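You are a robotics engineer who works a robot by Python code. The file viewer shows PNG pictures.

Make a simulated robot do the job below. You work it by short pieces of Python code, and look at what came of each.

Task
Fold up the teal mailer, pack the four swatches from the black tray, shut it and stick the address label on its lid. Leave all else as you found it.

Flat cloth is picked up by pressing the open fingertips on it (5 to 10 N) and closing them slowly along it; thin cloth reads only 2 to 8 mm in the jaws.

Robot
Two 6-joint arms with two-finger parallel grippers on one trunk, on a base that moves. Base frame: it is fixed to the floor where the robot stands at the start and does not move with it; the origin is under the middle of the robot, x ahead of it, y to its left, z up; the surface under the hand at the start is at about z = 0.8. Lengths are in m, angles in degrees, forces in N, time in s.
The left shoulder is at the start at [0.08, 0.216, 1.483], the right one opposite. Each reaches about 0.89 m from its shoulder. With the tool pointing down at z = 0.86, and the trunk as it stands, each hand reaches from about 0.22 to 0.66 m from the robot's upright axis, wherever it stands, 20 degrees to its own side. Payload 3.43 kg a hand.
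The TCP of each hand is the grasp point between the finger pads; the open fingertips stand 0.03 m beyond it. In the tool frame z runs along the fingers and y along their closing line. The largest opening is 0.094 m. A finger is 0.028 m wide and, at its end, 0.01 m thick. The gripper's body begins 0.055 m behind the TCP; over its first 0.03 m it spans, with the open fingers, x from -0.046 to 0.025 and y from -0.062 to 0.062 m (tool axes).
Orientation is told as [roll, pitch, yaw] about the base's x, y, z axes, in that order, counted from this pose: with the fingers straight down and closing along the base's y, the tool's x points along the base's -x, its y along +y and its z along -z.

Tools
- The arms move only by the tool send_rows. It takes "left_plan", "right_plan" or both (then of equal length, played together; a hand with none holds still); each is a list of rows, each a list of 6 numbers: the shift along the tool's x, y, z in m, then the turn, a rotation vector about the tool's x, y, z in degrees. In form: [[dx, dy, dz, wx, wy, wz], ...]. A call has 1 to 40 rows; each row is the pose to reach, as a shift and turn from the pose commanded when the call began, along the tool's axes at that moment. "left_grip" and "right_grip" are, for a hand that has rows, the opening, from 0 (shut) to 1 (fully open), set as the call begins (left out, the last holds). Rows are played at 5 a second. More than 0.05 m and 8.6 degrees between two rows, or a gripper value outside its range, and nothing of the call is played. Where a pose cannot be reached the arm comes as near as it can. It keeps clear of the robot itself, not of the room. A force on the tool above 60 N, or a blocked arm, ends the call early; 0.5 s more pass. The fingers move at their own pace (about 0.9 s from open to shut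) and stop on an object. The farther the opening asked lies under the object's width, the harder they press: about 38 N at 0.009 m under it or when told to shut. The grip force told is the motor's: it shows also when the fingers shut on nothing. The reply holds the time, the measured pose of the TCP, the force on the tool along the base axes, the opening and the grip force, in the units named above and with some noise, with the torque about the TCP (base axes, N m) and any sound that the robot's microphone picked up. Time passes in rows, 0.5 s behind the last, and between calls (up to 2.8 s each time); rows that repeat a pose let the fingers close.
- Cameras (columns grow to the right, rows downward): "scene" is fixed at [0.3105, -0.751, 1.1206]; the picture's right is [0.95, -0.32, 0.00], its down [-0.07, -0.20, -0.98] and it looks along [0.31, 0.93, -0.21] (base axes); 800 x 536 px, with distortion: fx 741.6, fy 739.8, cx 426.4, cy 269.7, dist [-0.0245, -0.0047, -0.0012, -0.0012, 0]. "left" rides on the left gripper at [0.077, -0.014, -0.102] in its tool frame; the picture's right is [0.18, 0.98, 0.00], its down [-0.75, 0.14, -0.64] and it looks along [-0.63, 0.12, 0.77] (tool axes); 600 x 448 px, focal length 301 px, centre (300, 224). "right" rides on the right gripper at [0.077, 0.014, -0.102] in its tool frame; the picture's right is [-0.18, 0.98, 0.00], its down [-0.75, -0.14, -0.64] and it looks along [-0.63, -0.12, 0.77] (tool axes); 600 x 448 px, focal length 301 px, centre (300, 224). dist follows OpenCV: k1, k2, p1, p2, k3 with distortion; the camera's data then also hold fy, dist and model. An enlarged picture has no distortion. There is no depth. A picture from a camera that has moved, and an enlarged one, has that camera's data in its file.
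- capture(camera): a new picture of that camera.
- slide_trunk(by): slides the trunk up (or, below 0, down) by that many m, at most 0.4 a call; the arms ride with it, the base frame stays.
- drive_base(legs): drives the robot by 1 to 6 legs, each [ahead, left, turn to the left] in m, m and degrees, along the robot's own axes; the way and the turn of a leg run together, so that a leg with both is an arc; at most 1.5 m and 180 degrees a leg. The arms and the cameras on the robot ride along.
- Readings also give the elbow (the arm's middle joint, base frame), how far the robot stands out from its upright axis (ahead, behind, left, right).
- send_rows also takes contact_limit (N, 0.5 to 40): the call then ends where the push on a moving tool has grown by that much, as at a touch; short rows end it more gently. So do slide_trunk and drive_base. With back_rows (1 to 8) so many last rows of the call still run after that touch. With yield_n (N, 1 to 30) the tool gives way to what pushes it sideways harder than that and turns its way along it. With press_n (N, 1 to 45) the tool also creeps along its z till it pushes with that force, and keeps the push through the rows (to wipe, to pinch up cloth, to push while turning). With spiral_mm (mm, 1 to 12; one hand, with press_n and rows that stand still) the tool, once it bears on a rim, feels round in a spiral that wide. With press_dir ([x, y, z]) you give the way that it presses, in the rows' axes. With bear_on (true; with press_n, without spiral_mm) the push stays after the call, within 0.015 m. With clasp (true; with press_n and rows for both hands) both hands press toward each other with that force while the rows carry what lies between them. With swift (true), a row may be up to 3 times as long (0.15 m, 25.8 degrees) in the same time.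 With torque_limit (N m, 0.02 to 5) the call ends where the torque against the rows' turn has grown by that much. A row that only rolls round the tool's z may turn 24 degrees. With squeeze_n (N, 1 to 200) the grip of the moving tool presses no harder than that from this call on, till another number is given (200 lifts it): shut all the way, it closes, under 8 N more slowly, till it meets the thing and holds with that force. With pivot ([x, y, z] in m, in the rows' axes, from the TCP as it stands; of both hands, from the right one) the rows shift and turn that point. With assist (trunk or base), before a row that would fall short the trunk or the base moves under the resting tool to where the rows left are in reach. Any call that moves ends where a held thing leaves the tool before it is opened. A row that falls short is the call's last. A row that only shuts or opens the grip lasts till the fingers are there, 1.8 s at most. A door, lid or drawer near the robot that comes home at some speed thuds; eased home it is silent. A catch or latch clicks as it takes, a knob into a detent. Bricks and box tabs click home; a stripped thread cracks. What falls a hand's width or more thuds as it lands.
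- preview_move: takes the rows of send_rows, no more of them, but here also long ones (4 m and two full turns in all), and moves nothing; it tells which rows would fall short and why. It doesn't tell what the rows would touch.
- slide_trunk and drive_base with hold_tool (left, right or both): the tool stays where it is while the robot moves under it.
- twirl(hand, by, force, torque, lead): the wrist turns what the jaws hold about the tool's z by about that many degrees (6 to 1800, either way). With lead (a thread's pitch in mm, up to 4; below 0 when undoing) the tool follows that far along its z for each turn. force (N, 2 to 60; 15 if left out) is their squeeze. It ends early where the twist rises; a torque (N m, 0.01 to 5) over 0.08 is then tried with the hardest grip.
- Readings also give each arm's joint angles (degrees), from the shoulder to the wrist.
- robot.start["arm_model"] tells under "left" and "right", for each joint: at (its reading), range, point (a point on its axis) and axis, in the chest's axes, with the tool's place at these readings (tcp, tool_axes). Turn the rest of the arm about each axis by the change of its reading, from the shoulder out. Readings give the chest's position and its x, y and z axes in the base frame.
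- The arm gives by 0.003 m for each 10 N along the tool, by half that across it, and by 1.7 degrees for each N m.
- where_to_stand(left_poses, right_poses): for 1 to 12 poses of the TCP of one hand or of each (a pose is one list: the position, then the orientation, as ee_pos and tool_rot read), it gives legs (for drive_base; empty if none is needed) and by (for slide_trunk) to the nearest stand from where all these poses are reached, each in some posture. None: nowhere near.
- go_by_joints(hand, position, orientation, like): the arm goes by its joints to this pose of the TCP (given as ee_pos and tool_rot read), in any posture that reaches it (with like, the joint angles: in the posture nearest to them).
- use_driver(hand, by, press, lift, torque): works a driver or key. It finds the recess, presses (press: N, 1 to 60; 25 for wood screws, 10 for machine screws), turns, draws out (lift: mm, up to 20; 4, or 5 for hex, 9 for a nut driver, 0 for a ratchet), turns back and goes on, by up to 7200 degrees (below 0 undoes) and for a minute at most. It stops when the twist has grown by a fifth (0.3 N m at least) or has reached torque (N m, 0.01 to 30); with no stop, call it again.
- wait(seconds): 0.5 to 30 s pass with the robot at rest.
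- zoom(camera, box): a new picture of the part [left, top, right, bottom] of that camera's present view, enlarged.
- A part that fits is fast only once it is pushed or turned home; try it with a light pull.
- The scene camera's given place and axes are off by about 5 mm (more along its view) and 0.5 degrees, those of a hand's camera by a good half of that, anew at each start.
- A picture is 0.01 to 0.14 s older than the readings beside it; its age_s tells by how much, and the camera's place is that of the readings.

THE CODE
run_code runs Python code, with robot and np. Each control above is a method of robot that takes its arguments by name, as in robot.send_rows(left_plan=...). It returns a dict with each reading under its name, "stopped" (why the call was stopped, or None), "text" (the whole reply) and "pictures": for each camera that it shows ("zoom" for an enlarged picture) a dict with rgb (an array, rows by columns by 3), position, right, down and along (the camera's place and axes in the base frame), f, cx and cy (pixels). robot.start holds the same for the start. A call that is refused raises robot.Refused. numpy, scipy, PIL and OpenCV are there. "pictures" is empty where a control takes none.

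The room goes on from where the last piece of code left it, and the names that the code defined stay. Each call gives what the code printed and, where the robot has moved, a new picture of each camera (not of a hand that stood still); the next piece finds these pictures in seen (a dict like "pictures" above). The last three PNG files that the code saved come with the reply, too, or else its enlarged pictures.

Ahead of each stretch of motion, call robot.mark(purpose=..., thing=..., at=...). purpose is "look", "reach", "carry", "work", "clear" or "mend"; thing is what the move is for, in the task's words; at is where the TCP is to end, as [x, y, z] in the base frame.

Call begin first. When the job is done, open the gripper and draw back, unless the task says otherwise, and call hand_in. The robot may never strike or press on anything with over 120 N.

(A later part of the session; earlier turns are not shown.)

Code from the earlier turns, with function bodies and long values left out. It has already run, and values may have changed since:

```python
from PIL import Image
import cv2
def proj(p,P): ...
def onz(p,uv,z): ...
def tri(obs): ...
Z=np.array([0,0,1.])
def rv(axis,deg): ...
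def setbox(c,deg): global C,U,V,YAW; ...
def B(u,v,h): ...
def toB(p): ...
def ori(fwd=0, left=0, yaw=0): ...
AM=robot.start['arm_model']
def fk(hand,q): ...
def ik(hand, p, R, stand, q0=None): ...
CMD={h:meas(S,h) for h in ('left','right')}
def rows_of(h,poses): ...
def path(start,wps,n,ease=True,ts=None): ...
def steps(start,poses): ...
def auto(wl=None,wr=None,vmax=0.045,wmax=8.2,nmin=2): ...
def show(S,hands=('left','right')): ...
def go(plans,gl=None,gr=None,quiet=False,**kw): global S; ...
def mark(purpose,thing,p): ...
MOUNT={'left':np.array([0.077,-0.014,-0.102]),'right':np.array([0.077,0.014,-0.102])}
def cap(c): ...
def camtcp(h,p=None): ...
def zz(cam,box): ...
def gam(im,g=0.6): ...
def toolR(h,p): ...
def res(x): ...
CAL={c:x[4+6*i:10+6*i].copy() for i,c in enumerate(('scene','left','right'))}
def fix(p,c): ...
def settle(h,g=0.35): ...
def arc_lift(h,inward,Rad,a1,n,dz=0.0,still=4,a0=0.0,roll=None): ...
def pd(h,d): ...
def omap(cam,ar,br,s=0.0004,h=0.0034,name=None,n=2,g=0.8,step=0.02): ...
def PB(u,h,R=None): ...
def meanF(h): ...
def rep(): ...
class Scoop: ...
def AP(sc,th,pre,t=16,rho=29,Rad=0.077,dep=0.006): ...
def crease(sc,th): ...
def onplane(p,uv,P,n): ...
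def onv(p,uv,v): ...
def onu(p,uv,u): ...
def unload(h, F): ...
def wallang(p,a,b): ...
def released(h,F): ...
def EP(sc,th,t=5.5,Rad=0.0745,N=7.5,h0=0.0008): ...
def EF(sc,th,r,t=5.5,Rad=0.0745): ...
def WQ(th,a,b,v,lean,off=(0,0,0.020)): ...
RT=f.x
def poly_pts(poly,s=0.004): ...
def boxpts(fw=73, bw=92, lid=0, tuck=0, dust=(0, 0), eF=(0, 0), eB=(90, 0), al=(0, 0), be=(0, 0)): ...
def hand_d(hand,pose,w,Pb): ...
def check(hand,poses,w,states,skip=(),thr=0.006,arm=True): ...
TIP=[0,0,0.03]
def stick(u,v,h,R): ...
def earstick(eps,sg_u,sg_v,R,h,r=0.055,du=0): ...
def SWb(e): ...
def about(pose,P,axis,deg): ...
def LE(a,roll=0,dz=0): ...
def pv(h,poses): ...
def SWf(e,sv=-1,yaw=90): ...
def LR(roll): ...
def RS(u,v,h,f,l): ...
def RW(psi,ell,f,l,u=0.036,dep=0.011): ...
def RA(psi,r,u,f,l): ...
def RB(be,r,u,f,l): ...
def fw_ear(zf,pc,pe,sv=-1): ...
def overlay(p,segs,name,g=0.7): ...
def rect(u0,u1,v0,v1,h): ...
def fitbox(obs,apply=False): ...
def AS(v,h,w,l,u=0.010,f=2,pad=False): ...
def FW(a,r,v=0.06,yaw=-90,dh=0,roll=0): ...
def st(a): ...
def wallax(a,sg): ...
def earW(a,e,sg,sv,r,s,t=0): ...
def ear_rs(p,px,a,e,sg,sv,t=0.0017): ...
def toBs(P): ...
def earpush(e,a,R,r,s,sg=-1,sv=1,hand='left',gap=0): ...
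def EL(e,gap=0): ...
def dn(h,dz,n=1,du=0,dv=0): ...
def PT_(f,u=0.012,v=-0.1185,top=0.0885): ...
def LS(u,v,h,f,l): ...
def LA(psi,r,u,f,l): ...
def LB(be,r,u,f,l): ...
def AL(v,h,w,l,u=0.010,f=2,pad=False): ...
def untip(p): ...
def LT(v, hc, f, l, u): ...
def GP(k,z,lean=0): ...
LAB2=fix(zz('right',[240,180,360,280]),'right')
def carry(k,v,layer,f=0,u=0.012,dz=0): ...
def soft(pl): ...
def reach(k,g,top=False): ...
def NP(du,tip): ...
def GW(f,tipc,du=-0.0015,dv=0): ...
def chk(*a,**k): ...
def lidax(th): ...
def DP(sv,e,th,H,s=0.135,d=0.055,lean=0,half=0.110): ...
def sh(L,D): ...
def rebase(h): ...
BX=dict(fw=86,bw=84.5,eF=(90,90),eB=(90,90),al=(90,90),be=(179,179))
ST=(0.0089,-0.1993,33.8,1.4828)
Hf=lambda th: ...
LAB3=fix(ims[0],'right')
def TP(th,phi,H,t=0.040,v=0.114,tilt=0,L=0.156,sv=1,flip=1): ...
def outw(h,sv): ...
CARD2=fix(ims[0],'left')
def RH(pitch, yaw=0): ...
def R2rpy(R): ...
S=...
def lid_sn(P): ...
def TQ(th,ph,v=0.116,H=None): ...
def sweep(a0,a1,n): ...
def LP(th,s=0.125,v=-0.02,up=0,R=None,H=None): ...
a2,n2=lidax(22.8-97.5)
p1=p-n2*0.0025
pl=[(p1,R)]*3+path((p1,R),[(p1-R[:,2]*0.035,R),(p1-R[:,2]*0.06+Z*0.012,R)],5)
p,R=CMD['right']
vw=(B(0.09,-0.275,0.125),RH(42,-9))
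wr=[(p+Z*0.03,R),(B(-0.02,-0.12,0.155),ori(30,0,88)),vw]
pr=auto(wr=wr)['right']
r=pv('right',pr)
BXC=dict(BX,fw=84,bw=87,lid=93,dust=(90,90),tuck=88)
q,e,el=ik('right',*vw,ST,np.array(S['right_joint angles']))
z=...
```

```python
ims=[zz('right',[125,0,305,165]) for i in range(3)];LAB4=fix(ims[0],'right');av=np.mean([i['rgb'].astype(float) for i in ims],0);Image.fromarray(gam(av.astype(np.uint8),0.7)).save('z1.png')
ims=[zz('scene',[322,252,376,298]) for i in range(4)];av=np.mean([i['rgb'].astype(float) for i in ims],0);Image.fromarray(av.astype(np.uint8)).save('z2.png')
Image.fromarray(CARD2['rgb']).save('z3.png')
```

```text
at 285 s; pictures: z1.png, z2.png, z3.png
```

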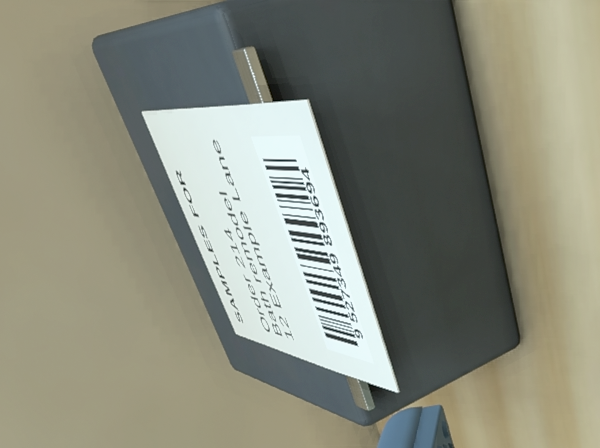

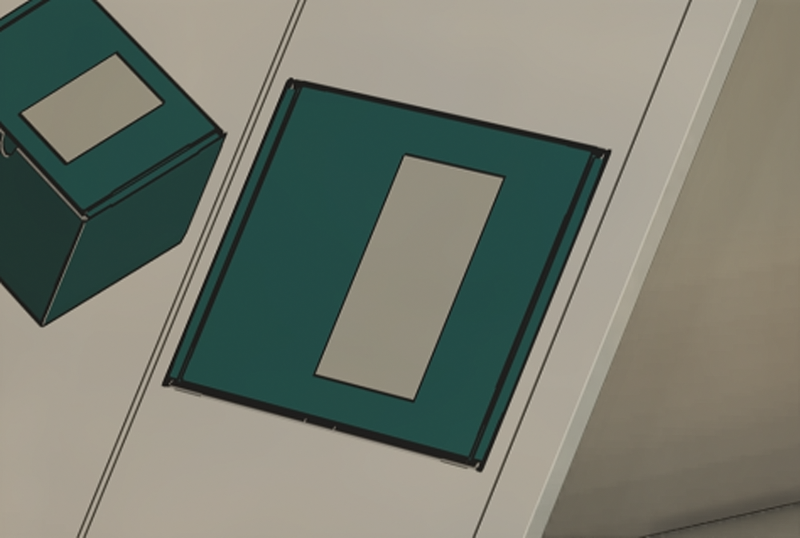

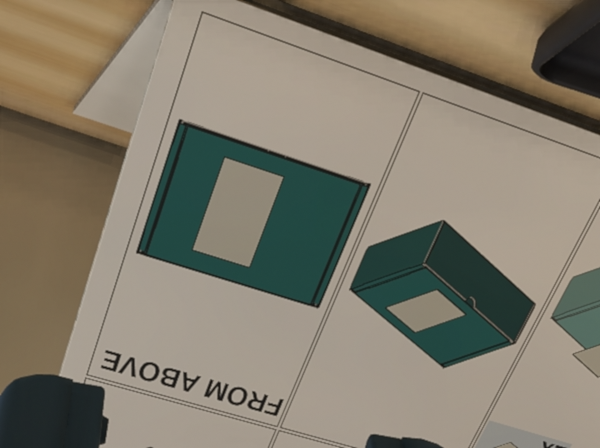

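```python
Hm=cv2.getPerspectiveTransform(np.float32([(290,78),(610,151),(481,470),(163,384)]),np.float32([(0.081,0.122),(0.081,-0.122),(-0.081,-0.122),(-0.081,0.122)]))
q=cv2.perspectiveTransform(np.float32([[(405,154),(505,177),(414,401),(314,375)]]),Hm)[0];print(q.round(4),q.mean(0))
LP4={}
for nm,a,b in (('FR',(309,99),(106,334)),('FL',(397,392),(365,281)),('BL',(236,334),(461,320)),('BR',(141,111),(258,360))):
    X,r=tri([(LAB4,a),(LAB3,b)]);LP4[nm]=X;print(nm,X.round(4),toB(X),round(r[0],4))
print('bar',toB(tri([(LAB4,(367,409)),(LAB3,(427,279))])[0]),toB(tri([(LAB4,(243,48)),(LAB3,(104,343))])[0]))
d=(LP4['BL']+LP4['BR']-LP4['FL']-LP4['FR'])/2;print('len',np.linalg.norm(d),'dir',np.degrees(np.arctan2(d[1],d[0]))-YAW,'w',np.linalg.norm(LP4['FL']-LP4['FR']),np.degrees(np.arctan2(*(LP4['FL']-LP4['FR'])[1::-1]))-90-YAW)
zf=fix(z,'scene');LC=fix(cap('left'),'left')
obs=[(zf,(476,464),(-0.08,-0.1210,0.0005)),(zf,(740,331),(0.08,-0.1219,0.002)),(zf,(74,307),(-0.08,0.120,0.0005)),(zf,(743,152),(0.08,-0.1219,0.081)),(LC,(20,189),(0.08,0.1219,0.001))]
fitbox(obs)
print('front wall top R',onv(zf,(455,262),-0.117),'lid front L',onv(zf,(92,137),0.108),'lid back L',onv(zf,(349,60),0.108),'lid back R',onv(zf,(722,146),-0.108))
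Image.fromarray(gam(LC['rgb'],0.7)).save('z1.png')
```

```text
[[ 0.0571  0.0177]
 [ 0.0573 -0.058 ]
 [-0.0577 -0.0581]
 [-0.0579  0.0179]] [-0.0003 -0.0201]
FR [ 0.8345 -0.1522  0.8744] [ 0.2096 -0.3457  0.0744] 0.0007
FL [ 0.8041 -0.0822  0.8746] [ 0.2217 -0.2703  0.0746] 0.001
BL [ 0.9056 -0.0371  0.8768] [ 0.3315 -0.287   0.0768] 0.0006
BR [ 0.9381 -0.1056  0.8762] [ 0.322  -0.3623  0.0762] 0.0007
bar [ 0.2479 -0.2624  0.0739] [ 0.233  -0.3618  0.0737]
len 0.11238727342331165 dir -8.50121545891086 w 0.07634911612828427 -9.121467610988788
du,dv,dyaw [-0.0018  0.0006 -0.9007] res mm [1.3 0.8 0.3 0.8 1.1]
front wall top R [-0.0891 -0.117   0.0792] lid front L [-0.0756  0.108   0.0791] lid back L [0.0728 0.108  0.0827] lid back R [ 0.081  -0.108   0.0789]
at 285 s; pictures: z1.png
```

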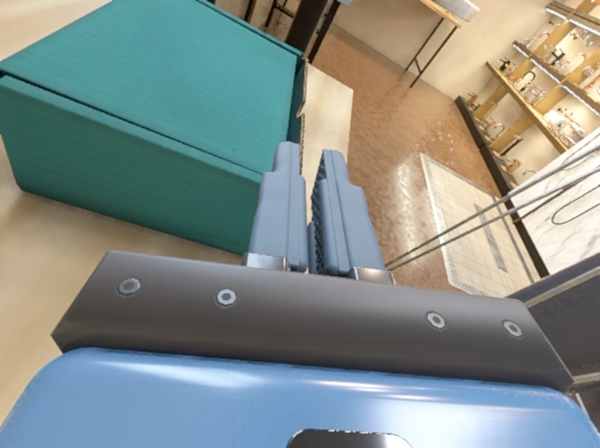

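```python
fitbox(obs,True)
FL_=(LP4['FL']+LP4['FR'])/2;ang=23.8;dl=np.array([np.cos(np.radians(ang)),np.sin(np.radians(ang)),0])
RLB=RH(0,ang-YAW);print(RLB[:,2],RLB[:,1],FL_)
GL=(FL_-dl*0.012+Z*0.0005,RLB)
preL=(GL[0]-dl*0.055+Z*0.03,RH(4,ang-YAW))
for dz in (-0.11,-0.13,-0.15):
    st_=(ST[0],ST[1],ST[2],ST[3]+dz)
    qa=ik('right',*CMD['right'],st_,np.array(S['right_joint angles']))[0]
    qb,e,_=ik('right',*preL,st_,np.array([17,10,0,62,-20,20,-72.]));qc,e2,el=ik('right',*GL,st_,qb)
    ql=ik('left',*CMD['left'],st_,np.array(S['left_joint angles']))
    print(dz,qa.round(),qb.round(),round(e),qc.round(),round(e2),el.round(2),'left',ql[0].round(),ql[2].round(2))
    Rc=rv(Z,st_[2]);pc=np.array([st_[0],st_[1],st_[3]])
    print([toB(Rc@fk('right',qa+(qb-qa)*t)[0]+pc).round(3).tolist() for t in np.linspace(0,1,6)])
```

```text
du,dv,dyaw [-0.0018  0.0006 -0.9007] res mm [1.3 0.8 0.3 0.8 1.1]
[0.4699 0.0257 0.8   ] 31.68307222387259
[ 0.915   0.4035 -0.    ] [-0.  0. -1.] [ 0.8193 -0.1172  0.8745]
-0.11 [ 16.   4.   0. 101.   5. -58. -97.] [ 18.   8.   0.  70. -46.  11. -45.] 0 [ 17.  24.   0.  37. -14.  29. -77.] 0 [ 0.37 -0.28  1.06] left [  14.    6.    0.   79. -100.  106.  -82.] [0.   0.08 1.02]
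[[0.096, -0.274, 0.125], [0.114, -0.311, 0.119], [0.128, -0.334, 0.119], [0.141, -0.339, 0.12], [0.151, -0.326, 0.117], [0.156, -0.296, 0.105]]
-0.13 [ 16.   5.   0. 104.   5. -61. -96.] [ 18.   7.   0.  75. -66.   9. -25.] 0 [ 17.  21.   0.  47. -18.  23. -73.] 0 [ 0.35 -0.29  1.03] left [ 14.   5.   0.  84. -99. 107. -79.] [0.   0.08 1.  ]
[[0.096, -0.274, 0.125], [0.111, -0.322, 0.122], [0.124, -0.35, 0.128], [0.137, -0.354, 0.133], [0.149, -0.335, 0.127], [0.156, -0.296, 0.105]]
-0.15 [ 16.   5.   0. 107.   5. -65. -96.] [ 18.   6.   0.  80. -92.   8.   2.] 0 [ 17.  19.   0.  55. -23.  18. -68.] 0 [ 0.34 -0.29  1.  ] left [ 14.   5.   0.  88. -97. 108. -75.] [-0.    0.07  0.97]
[[0.096, -0.274, 0.125], [0.108, -0.337, 0.127], [0.117, -0.372, 0.143], [0.131, -0.371, 0.155], [0.147, -0.342, 0.146], [0.156, -0.296, 0.105]]
at 285 s; pictures: none, as the robot has not moved
```

```python
st_=(ST[0],ST[1],ST[2],ST[3]-0.11);Rc=rv(Z,st_[2]);pc=np.array([st_[0],st_[1],st_[3]])
import itertools
def hullpts(hand,ps,w=0.02):
    cy=-0.016 if hand=='left' else 0.016
    P=[(x,y,z_) for x in (-0.046,0.025) for y in (-0.062,0.062) for z_ in (-0.055,-0.119)]+[(x,cy+y,z_) for x in (0.067,0.107) for y in (-0.02,0.02) for z_ in (-0.095,-0.135)]+[(x,y*(w/2+0.01),0.03) for x in (-0.014,0.014) for y in (-1,1)]
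    return ps[0]+np.array(P)@ps[1].T
def clear(hand,ps):
    P=hullpts(hand,ps);dr=np.hypot(np.maximum(np.linalg.norm(P[:,:2]-RT[:2],axis=1)-RT[2],0),np.maximum(np.abs(P[:,2]-0.983)-0.017,0)).min()
    return round(P[:,2].min()-0.8,3),round(dr,3),round(((P-FL_)@dl).max(),3)
qa=ik('right',*CMD['right'],st_,np.array(S['right_joint angles']))[0]
for back,up,yw in ((0.055,0.015,4),(0.055,0.015,7),(0.06,0.02,8)):
    preL=(GL[0]-dl*back+Z*up,RH(0,ang-YAW+yw))
    qb,e,_=ik('right',*preL,st_,np.array([17,10,0,62,-20,20,-72.]));print(qb.round())
    out=[]
    for t in np.linspace(0,1,7):
        a_,b_,_=fk('right',qa+(qb-qa)*t);out.append(clear('right',(Rc@a_+pc,Rc@b_)))
    print([tuple(map(float,o)) for o in out])
print(clear('right',GL))
```

```text
[ 20.  11.   0.  61. -39.  23. -54.]
[(0.09, 0.045, -0.093), (0.083, 0.033, -0.067), (0.079, 0.022, -0.049), (0.066, 0.02, -0.036), (0.054, 0.031, -0.029), (0.042, 0.052, -0.03), (0.028, 0.077, -0.036)]
[ 21.  11.   0.  61. -47.  26. -46.]
[(0.09, 0.045, -0.093), (0.084, 0.029, -0.066), (0.081, 0.015, -0.047), (0.07, 0.013, -0.035), (0.058, 0.025, -0.028), (0.045, 0.048, -0.029), (0.028, 0.075, -0.036)]
[ 22.  10.   0.  63. -52.  26. -41.]
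[(0.09, 0.045, -0.093), (0.087, 0.027, -0.067), (0.085, 0.012, -0.05), (0.075, 0.009, -0.038), (0.065, 0.019, -0.032), (0.051, 0.042, -0.033), (0.033, 0.07, -0.04)]
(np.float64(0.013), np.float64(0.099), np.float64(0.018))
at 285 s; pictures: none, as the robot has not moved
```

```python
for back,up,yw in ((0.055,0.015,-5),(0.055,0.015,-8),(0.055,0.015,-10)):
    preL=(GL[0]-dl*back+Z*up,RH(0,ang-YAW+yw))
    qb,e,_=ik('right',*preL,st_,np.array([17,10,0,62,-20,20,-72.]));print(qb.round())
    out=[]
    for t in np.linspace(0,1,7):
        a_,b_,_=fk('right',qa+(qb-qa)*t);out.append(clear('right',(Rc@a_+pc,Rc@b_)))
    print([tuple(map(float,o)) for o in out])
```

```text
[ 15.  10.   0.  62.  -1.  18. -89.]
[(0.09, 0.045, -0.093), (0.081, 0.044, -0.068), (0.075, 0.045, -0.049), (0.062, 0.046, -0.036), (0.048, 0.056, -0.03), (0.037, 0.07, -0.03), (0.028, 0.086, -0.036)]
[  14.   10.    0.   62.   14.   18. -103.]
[(0.09, 0.045, -0.093), (0.082, 0.048, -0.068), (0.076, 0.053, -0.048), (0.063, 0.056, -0.035), (0.049, 0.065, -0.029), (0.038, 0.076, -0.029), (0.028, 0.09, -0.035)]
[  13.   10.    0.   62.   23.   19. -112.]
[(0.09, 0.045, -0.093), (0.083, 0.05, -0.067), (0.078, 0.058, -0.047), (0.064, 0.062, -0.034), (0.051, 0.07, -0.027), (0.039, 0.081, -0.028), (0.028, 0.092, -0.035)]
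at 285 s; pictures: none, as the robot has not moved
```

```python
mark('reach','address label',GL[0])
S=robot.slide_trunk(by=-0.11,hold_tool='both');show(S);print(S['chest position'],S['right_joint angles'],S['left_joint angles'])
cp=S['chest position'];ST=(cp[0],cp[1],33.8,cp[2])
preL=(GL[0]-dl*0.055+Z*0.015,RH(0,ang-YAW-5))
qa=np.array(S['right_joint angles']);qb,e,_=ik('right',*preL,ST,np.array([15,10,0,62,-1,18,-89.]));print(qb.round(),e)
if not S['stopped'] and abs(cp[2]-1.373)<0.01 and np.abs(qa-np.array([16,4,0,101,5,-58,-97])).max()<5:
    S=robot.go_by_joints(hand='right',position=[float(x) for x in preL[0]],orientation=[float(x) for x in R2rpy(preL[1])],like=[float(x) for x in qb])
    CMD['right']=preL;show(S);print(S['right_joint angles'],toB(camtcp('right')))
```

```text
left tcp [-0.0735  0.175   0.1226] cmd [-0.0736  0.1737  0.1225] dR 0.4 F [0. 0. 0.] T [-0.    0.01 -0.02] w 0.0097 g 0.0
right tcp [ 0.0968 -0.2704  0.1273] cmd [ 0.0962 -0.2741  0.125 ] dR 0.4 F [ 0.4 -0.3  0.3] T [ 0.02 -0.01 -0.03] w 0.0303 g 0.1
t 287.1 stopped: None ['stops so far: 3, the hardest at 87 N']
[0.0095, -0.1987, 1.3754] [15.6, 3.9, 0.0, 101.6, 4.4, -57.8, -96.2] [14.2, 5.5, 0.0, 79.3, -100.0, 106.6, -82.6]
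[ 15.  10.   0.  62.  -1.  18. -89.] 3.3169849117178186e-13
left tcp [-0.0729  0.1747  0.1224] cmd [-0.0736  0.1737  0.1225] dR 0.4 F [ 0.2 -0.7 -0.5] T [ 0.03 -0.01 -0.01] w 0.0097 g 0.0
right tcp [ 0.1565 -0.2963  0.0911] cmd [ 0.1559 -0.296   0.09  ] dR 0.1 F [ 0.3  0.2 -0.2] T [ 0.03  0.01 -0.01] w 0.0303 g 0.1
t 289.6 stopped: None ['stops so far: 3, the hardest at 87 N']
[15.4, 9.6, 0.0, 62.4, -1.1, 18.1, -88.9] [ 0.1568 -0.2965  0.0901]
at 290 s; pictures: scene, right
```

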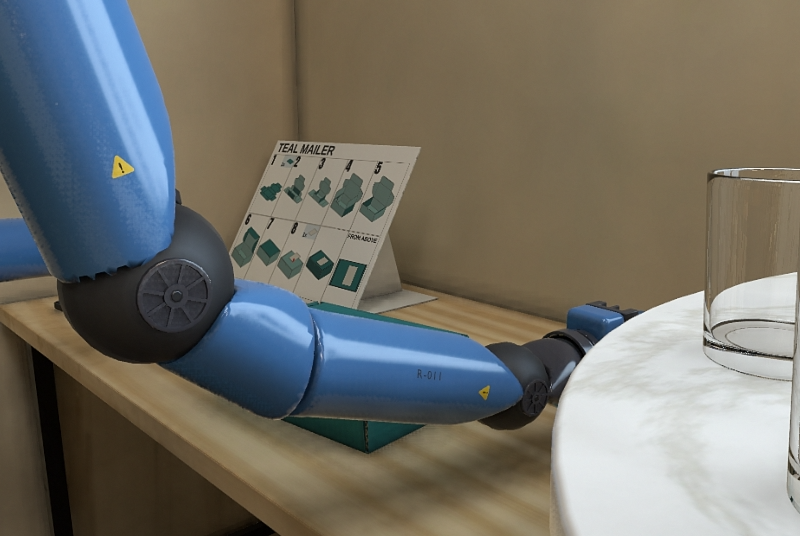

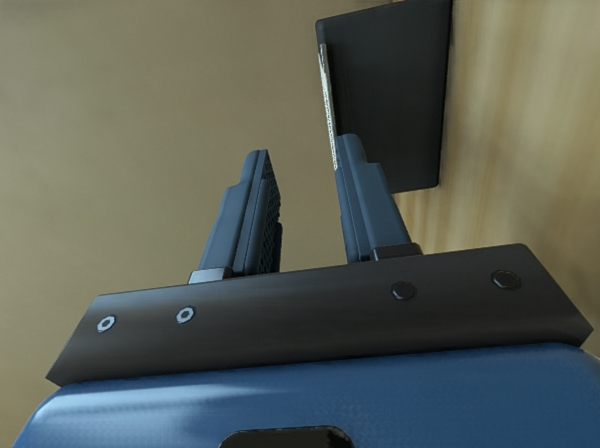

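```python
ims=[zz('right',[290,25,380,190]) for i in range(4)];LAB5=fix(ims[0],'right');av=np.mean([i['rgb'].astype(float) for i in ims],0);Image.fromarray(gam(av.astype(np.uint8),0.7)).save('z1.png')
print({k:proj(LAB5,v).round(0).tolist() for k,v in LP4.items()},toB(LAB5['position']))
```

```text
{'FR': [[274.0, 127.0]], 'FL': [[317.0, 472.0]], 'BL': [[283.0, 314.0]], 'BR': [[252.0, 70.0]]} [ 0.0438 -0.3456  0.0786]
at 290 s; pictures: z1.png
```

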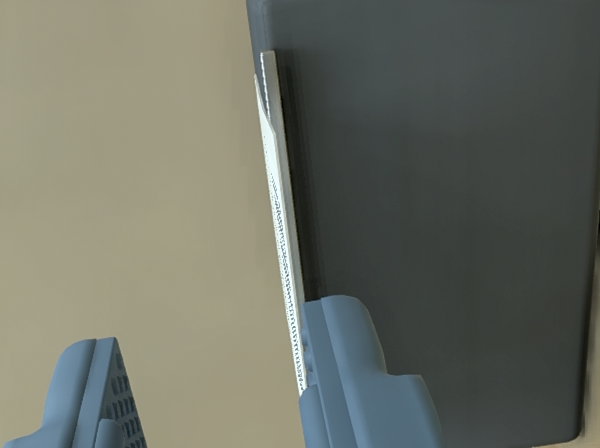

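```python
from PIL import Image
for c in ['scene','right','left']:
    p=cap(c); Image.fromarray(p['rgb']).save(f'/tmp/v_{c}.png')
print(ST, TIP, BXC, LP4)
print(AM['right']['range'])
```

```text
(0.0095, -0.1987, 33.8, 1.3754) [0, 0, 0.03] {'fw': 84, 'bw': 87, 'eF': (90, 90), 'eB': (90, 90), 'al': (90, 90), 'be': (179, 179), 'lid': 93, 'dust': (90, 90), 'tuck': 88} {'FR': array([ 0.8345, -0.1522,  0.8744]), 'FL': array([ 0.8041, -0.0822,  0.8746]), 'BL': array([ 0.9056, -0.0371,  0.8768]), 'BR': array([ 0.9381, -0.1056,  0.8762])}
[[-107.0, 107.0], [-66.0, 124.0], [0.0, 0.0], [2.0, 147.0], [-164.0, 164.0], [-115.0, 115.0], [-172.0, 172.0]]
at 290 s; pictures: v_scene.png, v_right.png, v_left.png
```

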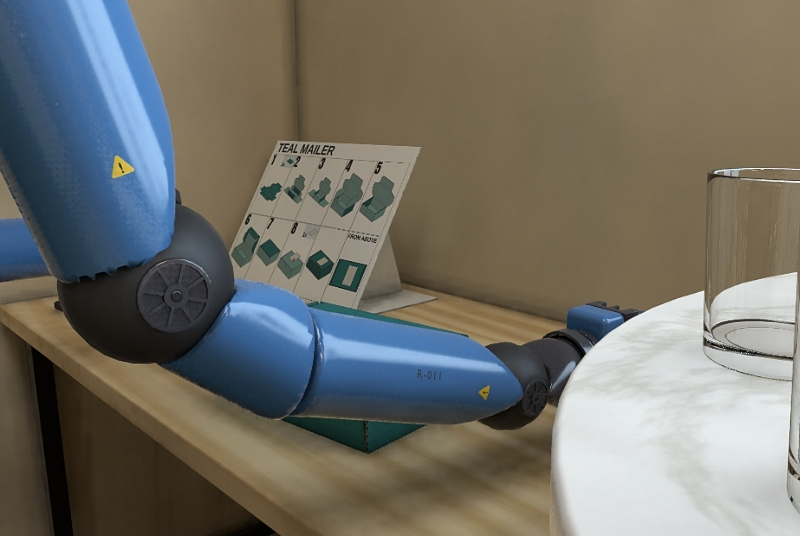

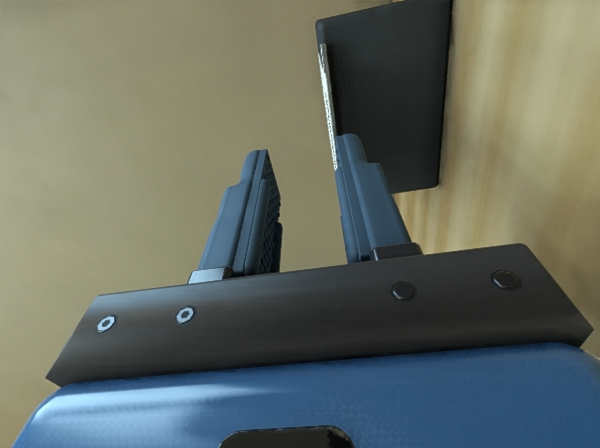

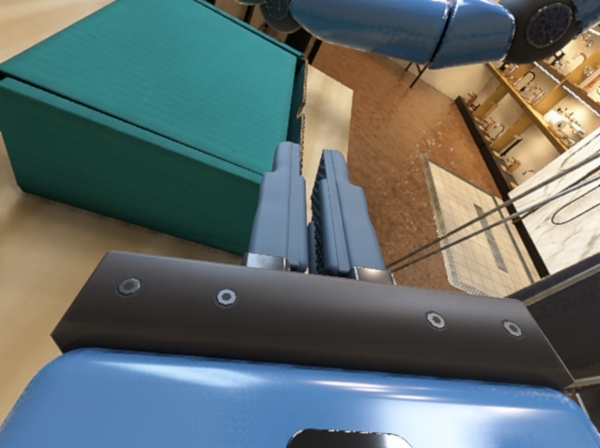

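```python
p=zz('scene',[262,212,392,300]);Image.fromarray(p['rgb']).save('/tmp/a.png')
p=zz('scene',[318,245,378,298]);Image.fromarray(p['rgb']).save('/tmp/b.png')
p=zz('right',[240,20,440,200]);Image.fromarray(p['rgb']).save('/tmp/c.png')
```

```text
at 290 s; pictures: a.png, b.png, c.png
```

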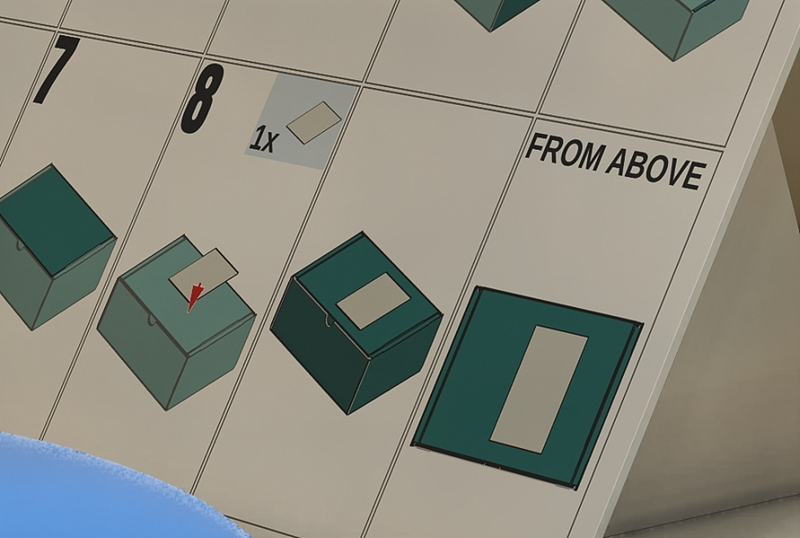

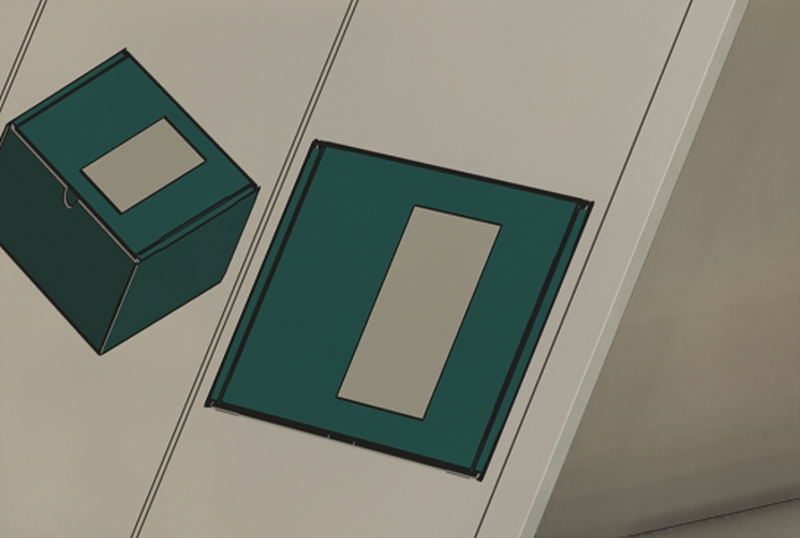

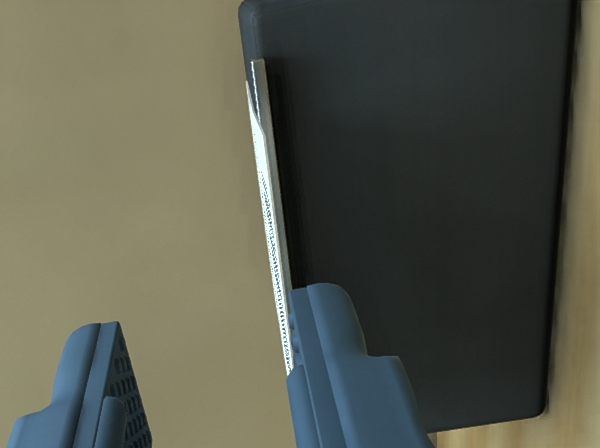

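```python
w1=(FL_-0.043*dl+0.002*Z,GL[1])
pl=path(CMD['right'],[w1,GL],7,ts=[0,1,2.1])
for ps in pl: print(((ps[0]-FL_)@dl).round(4),(ps[0][2]-FL_[2]).round(4),clear('right',ps))
print(steps(CMD['right'],pl),pv('right',pl))
mark('reach','address label',GL[0])
go({'right':pl},gr=0.024,contact_limit=8)
print(S['right_joint angles'],S['chest position'])
p=zz('right',[200,0,460,230]);Image.fromarray(p['rgb']).save('/tmp/c.png')
```

```text
-0.0625 0.0117 (np.float64(0.024), np.float64(0.088), np.float64(-0.032))
-0.0555 0.0067 (np.float64(0.019), np.float64(0.091), np.float64(-0.025))
-0.0466 0.0027 (np.float64(0.015), np.float64(0.094), np.float64(-0.016))
-0.0366 0.0014 (np.float64(0.014), np.float64(0.095), np.float64(-0.007))
-0.0266 0.0008 (np.float64(0.013), np.float64(0.097), np.float64(0.003))
-0.0181 0.0006 (np.float64(0.013), np.float64(0.098), np.float64(0.012))
-0.012 0.0005 (np.float64(0.013), np.float64(0.099), np.float64(0.018))
(np.float64(0.010096710909962144), np.float64(1.8025432782438493)) ok
right tcp [ 0.2091 -0.3024  0.0756] cmd [ 0.2104 -0.3035  0.075 ] dR 0.4 F [0.  0.6 0.9] T [-0.01 -0.01  0.01] w 0.0241 g 0.0
t 292.6 stopped: None ["right joints allow a turn about the tool's z of: [250.0, -90.0]", 'stops so far: 3, the hardest at 87 N']
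[16.8, 24.0, 0.0, 37.9, -13.8, 29.1, -77.7] [0.0092, -0.1992, 1.3734]
at 293 s; pictures: scene, right, c.png
```

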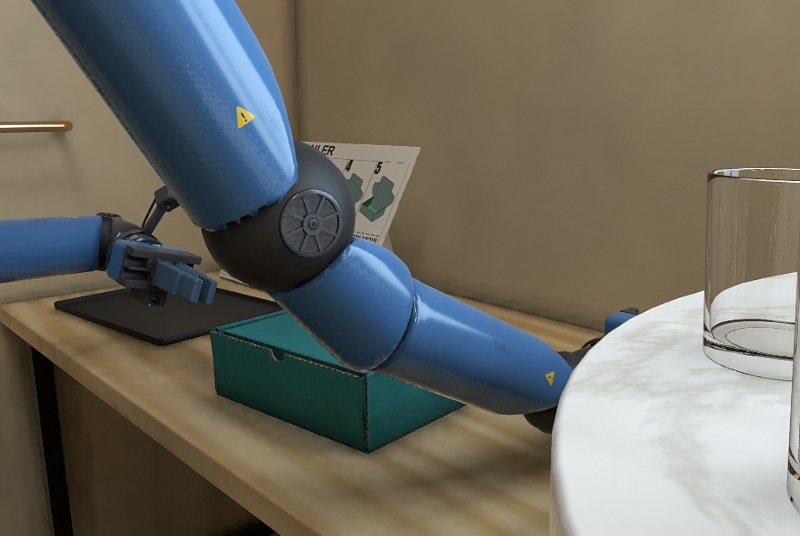

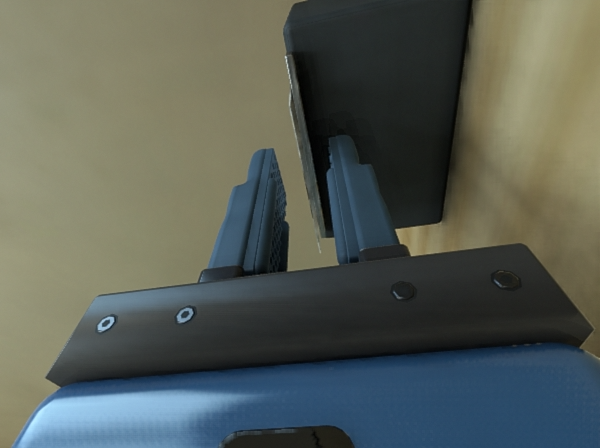

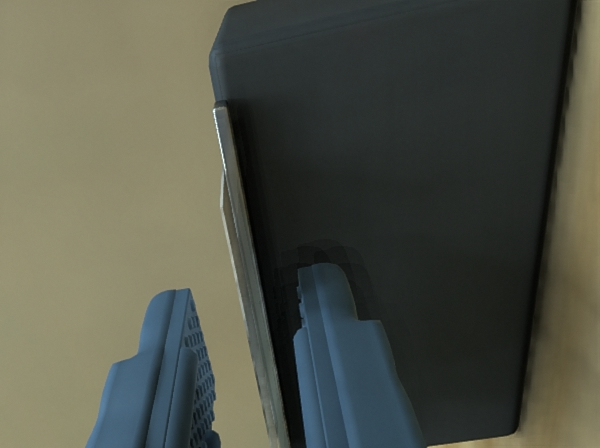

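```python
import cv2
p=fix(zz('right',[230,30,400,290]),'right');im=np.ascontiguousarray(p['rgb']).copy()
im=(255*(im/255.)**0.7).astype(np.uint8)
for k,v in LP4.items():
    x,y=proj(p,v)[0];cv2.circle(im,(int(x),int(y)),3,(255,0,0),1);cv2.putText(im,k,(int(x)-30,int(y)),0,0.4,(255,0,0))
Image.fromarray(im).resize((im.shape[1]*2,im.shape[0]*2),Image.LANCZOS).save('/tmp/c.png')
m=camtcp('right');print((m-FL_)@dl,(m-FL_)@np.cross(Z,dl),m[2]-FL_[2])
```

```text
-0.011138697489569525 -0.0007146222157737137 0.0008193187635032739
at 293 s; pictures: c.png
```

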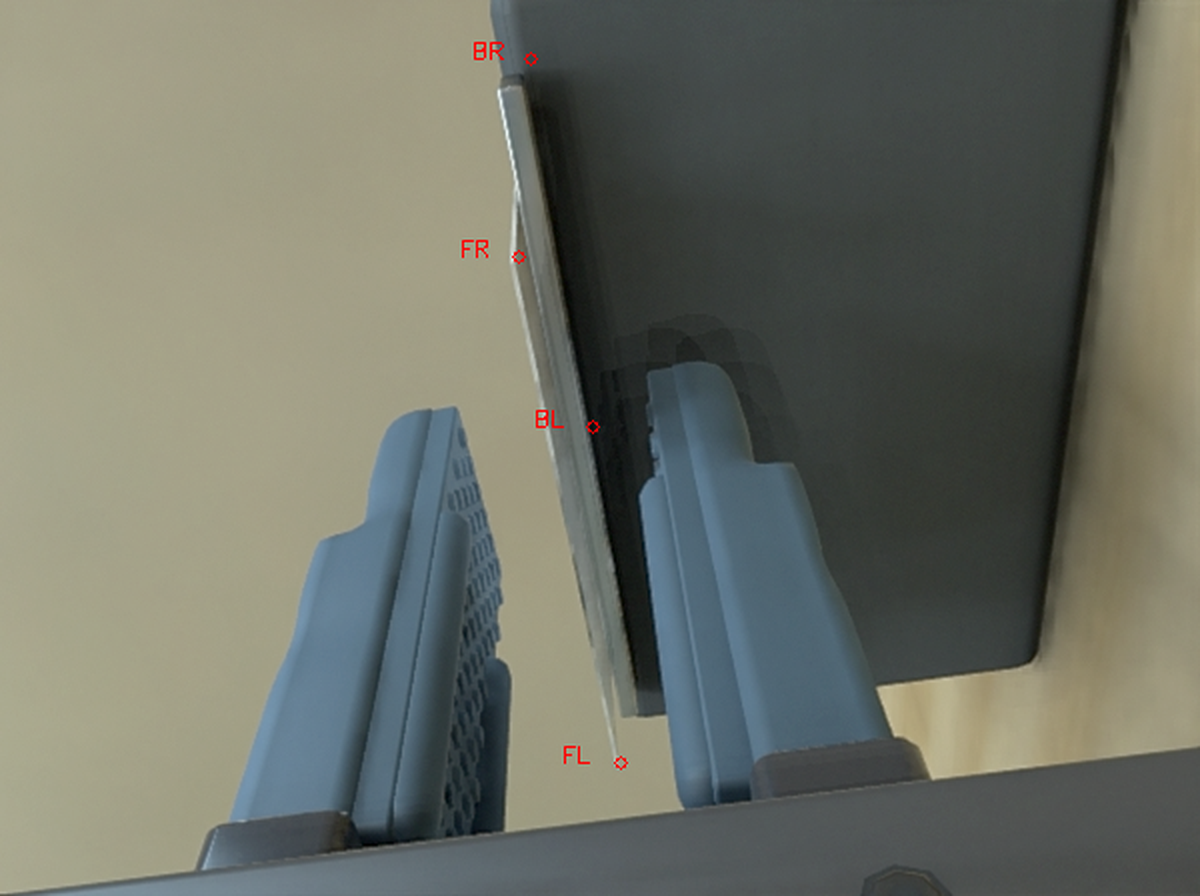

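```python
mark('reach','address label',GL[0])
go({'right':[CMD['right']]},gr=0.0)
p=zz('right',[200,0,460,280]);Image.fromarray(p['rgb']).save('/tmp/c.png')
```

```text
right tcp [ 0.2105 -0.3022  0.0767] cmd [ 0.2104 -0.3035  0.075 ] dR 0.2 F [-0.4 -0.5  0. ] T [-0.02  0.04 -0.01] w 0.0002 g 37.8
t 293.3 stopped: None ['left_mean force: [0.16, -0.25, 0.23]', 'right_mean force: [0.04, -0.15, 0.13]', "right joints allow a turn about the tool's z of: [250.0, -90.0]", 'stops so far: 3, the hardest at 87 N']
at 293 s; pictures: scene, right, c.png
```

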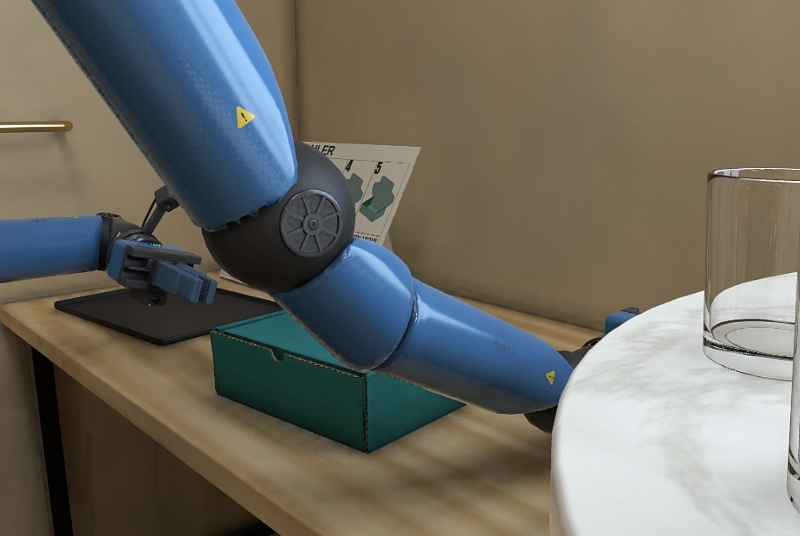

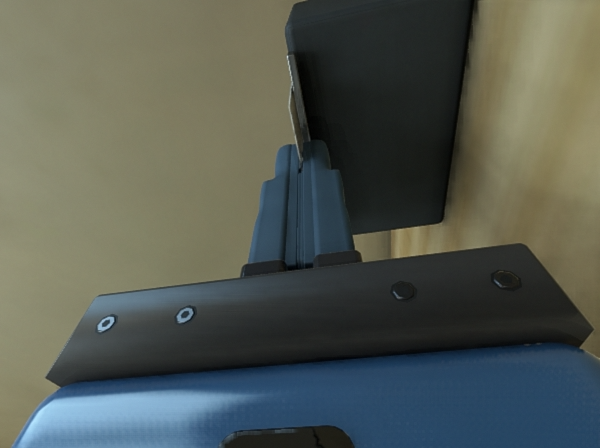

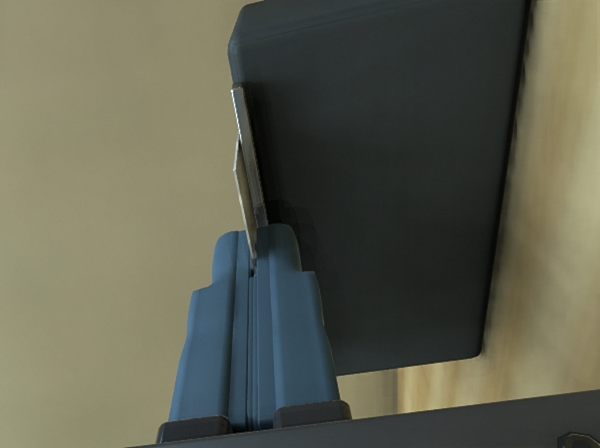

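```python
e=(GL[0]+0.045*Z+0.005*dl,GL[1])
pl=path(CMD['right'],[(GL[0]+0.015*Z+0.001*dl,GL[1]),e],8,ease=False)
print(pv('right',pl),[clear('right',ps) for ps in pl[-1:]])
mark('carry','address label',e[0])
go({'right':pl},contact_limit=4)
p=zz('right',[200,0,460,280]);Image.fromarray(p['rgb']).save('/tmp/c.png')
```

```text
ok [(np.float64(0.058), np.float64(0.064), np.float64(0.023))]
right tcp [ 0.2156 -0.3047  0.1201] cmd [ 0.2153 -0.3042  0.12  ] dR 0.3 F [-0.1 -0.5  0.7] T [-0.   -0.04  0.02] w 0.0002 g 38.3
t 295.6 stopped: None ["right joints allow a turn about the tool's z of: [240.0, -100.0]", 'stops so far: 3, the hardest at 87 N']
at 296 s; pictures: scene, right, c.png
```

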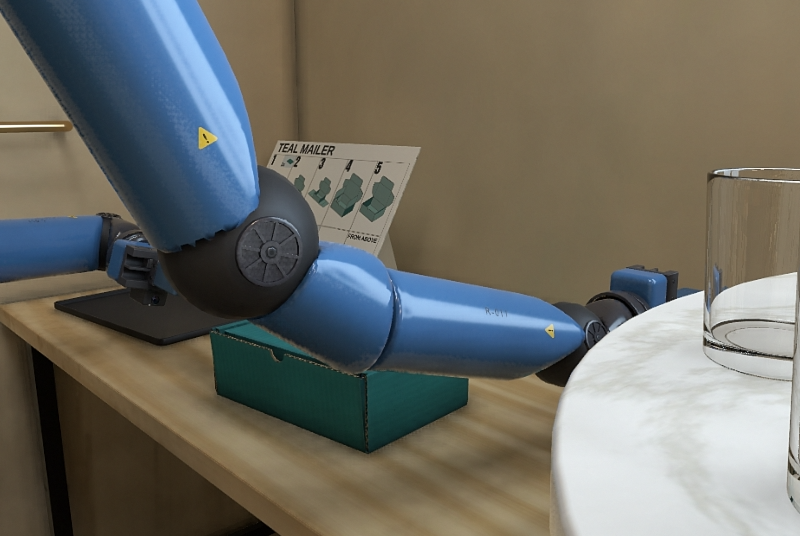

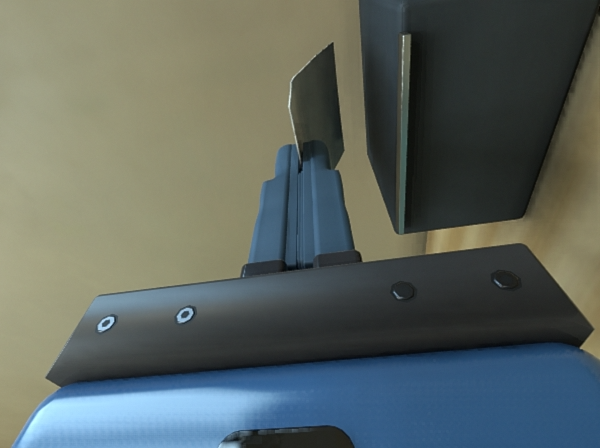

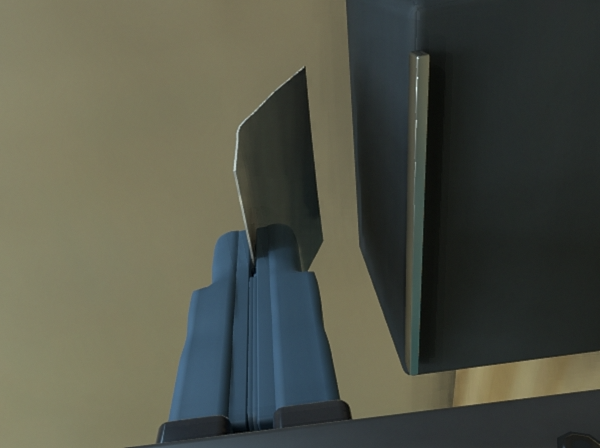

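```python
pz=fix(zz('right',[260,25,380,185]),'right');im=np.ascontiguousarray(pz['rgb']).copy()
im=(255*(im/255.)**0.7).astype(np.uint8)
Image.fromarray(im).resize((im.shape[1]*2,im.shape[0]*2),Image.LANCZOS).save('/tmp/c.png');print(im.shape)
print(CAL, MOUNT)
```

```text
(448, 600, 3)
{'scene': array([-0.0012, -0.0057,  0.0001,  0.0059, -0.0012,  0.0002]), 'left': array([-0.0026, -0.0027,  0.0023, -0.0008, -0.0055, -0.0003]), 'right': array([-0.0041, -0.0026,  0.0026,  0.0064, -0.001 ,  0.002 ])} {'left': array([ 0.077, -0.014, -0.102]), 'right': array([ 0.077,  0.014, -0.102])}
at 296 s; pictures: c.png
```

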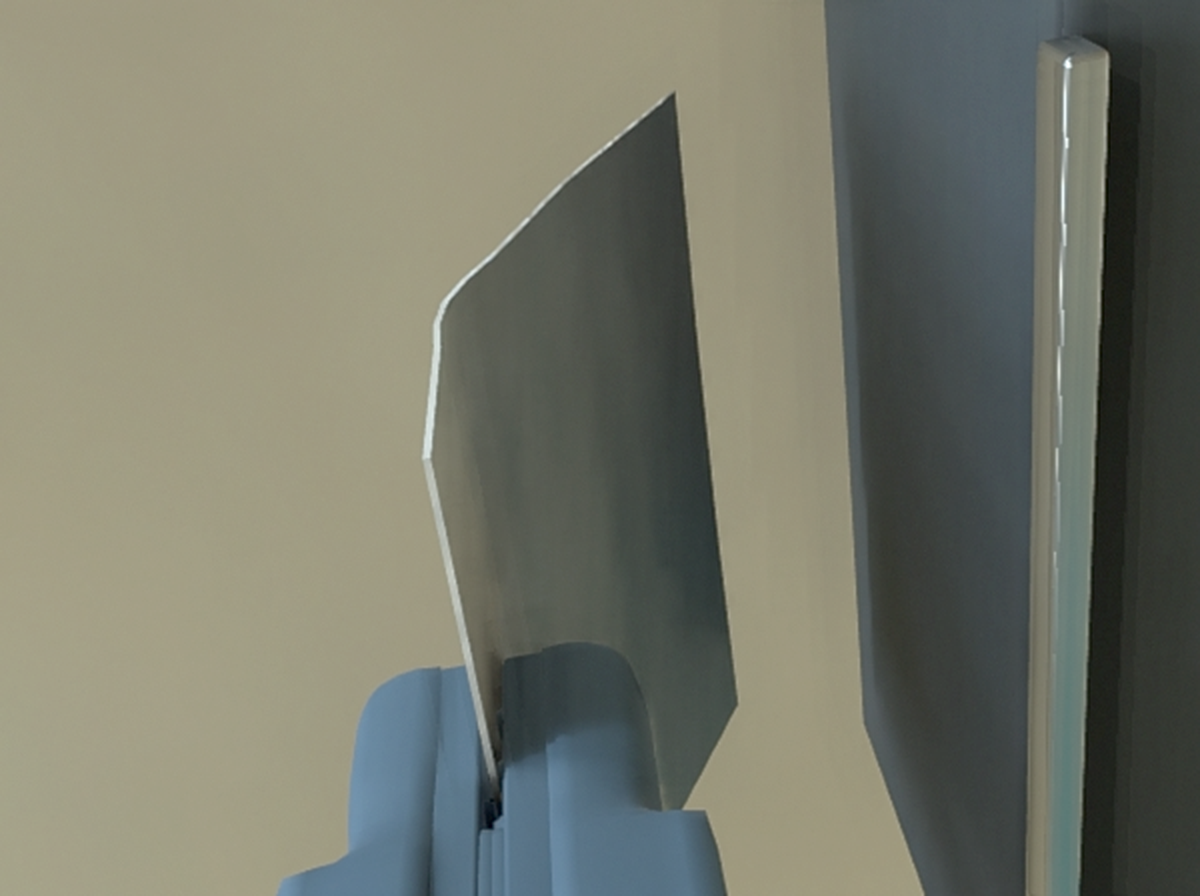

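```python
Rt=toolR('right',pz);pt=camtcp('right')
pt=pz['position']-Rt@(MOUNT['right']+CAL['right'][:3])
for nm,uv,x in [('FR',(427,459),0.0375),('k1',(437,325),0.0375),('k2',(445,300),0.0375),('k3',(500,250),0.0375),('k4',(567,183),0.0375),('BR',(675,92),0.0375),('BL',(737,705),-0.0385),('l',(685,805),-0.0385),('front',(497,790),0.014)]:
    P=onplane(pz,(uv[0]/2,uv[1]/2),pt+x*Rt[:,0],Rt[:,0]);print(nm,(Rt.T@(P-pt)).round(4))
```

```text
FR [0.0375 0.0008 0.0092]
k1 [0.0375 0.0008 0.0392]
k2 [0.0375 0.0013 0.046 ]
k3 [0.0375 0.0058 0.0584]
k4 [0.0375 0.0123 0.0784]
BR [0.0375 0.0253 0.1112]
BL [-0.0385  0.0258  0.1169]
l [-0.0385  0.0163  0.0922]
front [0.014  0.001  0.0083]
at 296 s; pictures: none, as the robot has not moved
```

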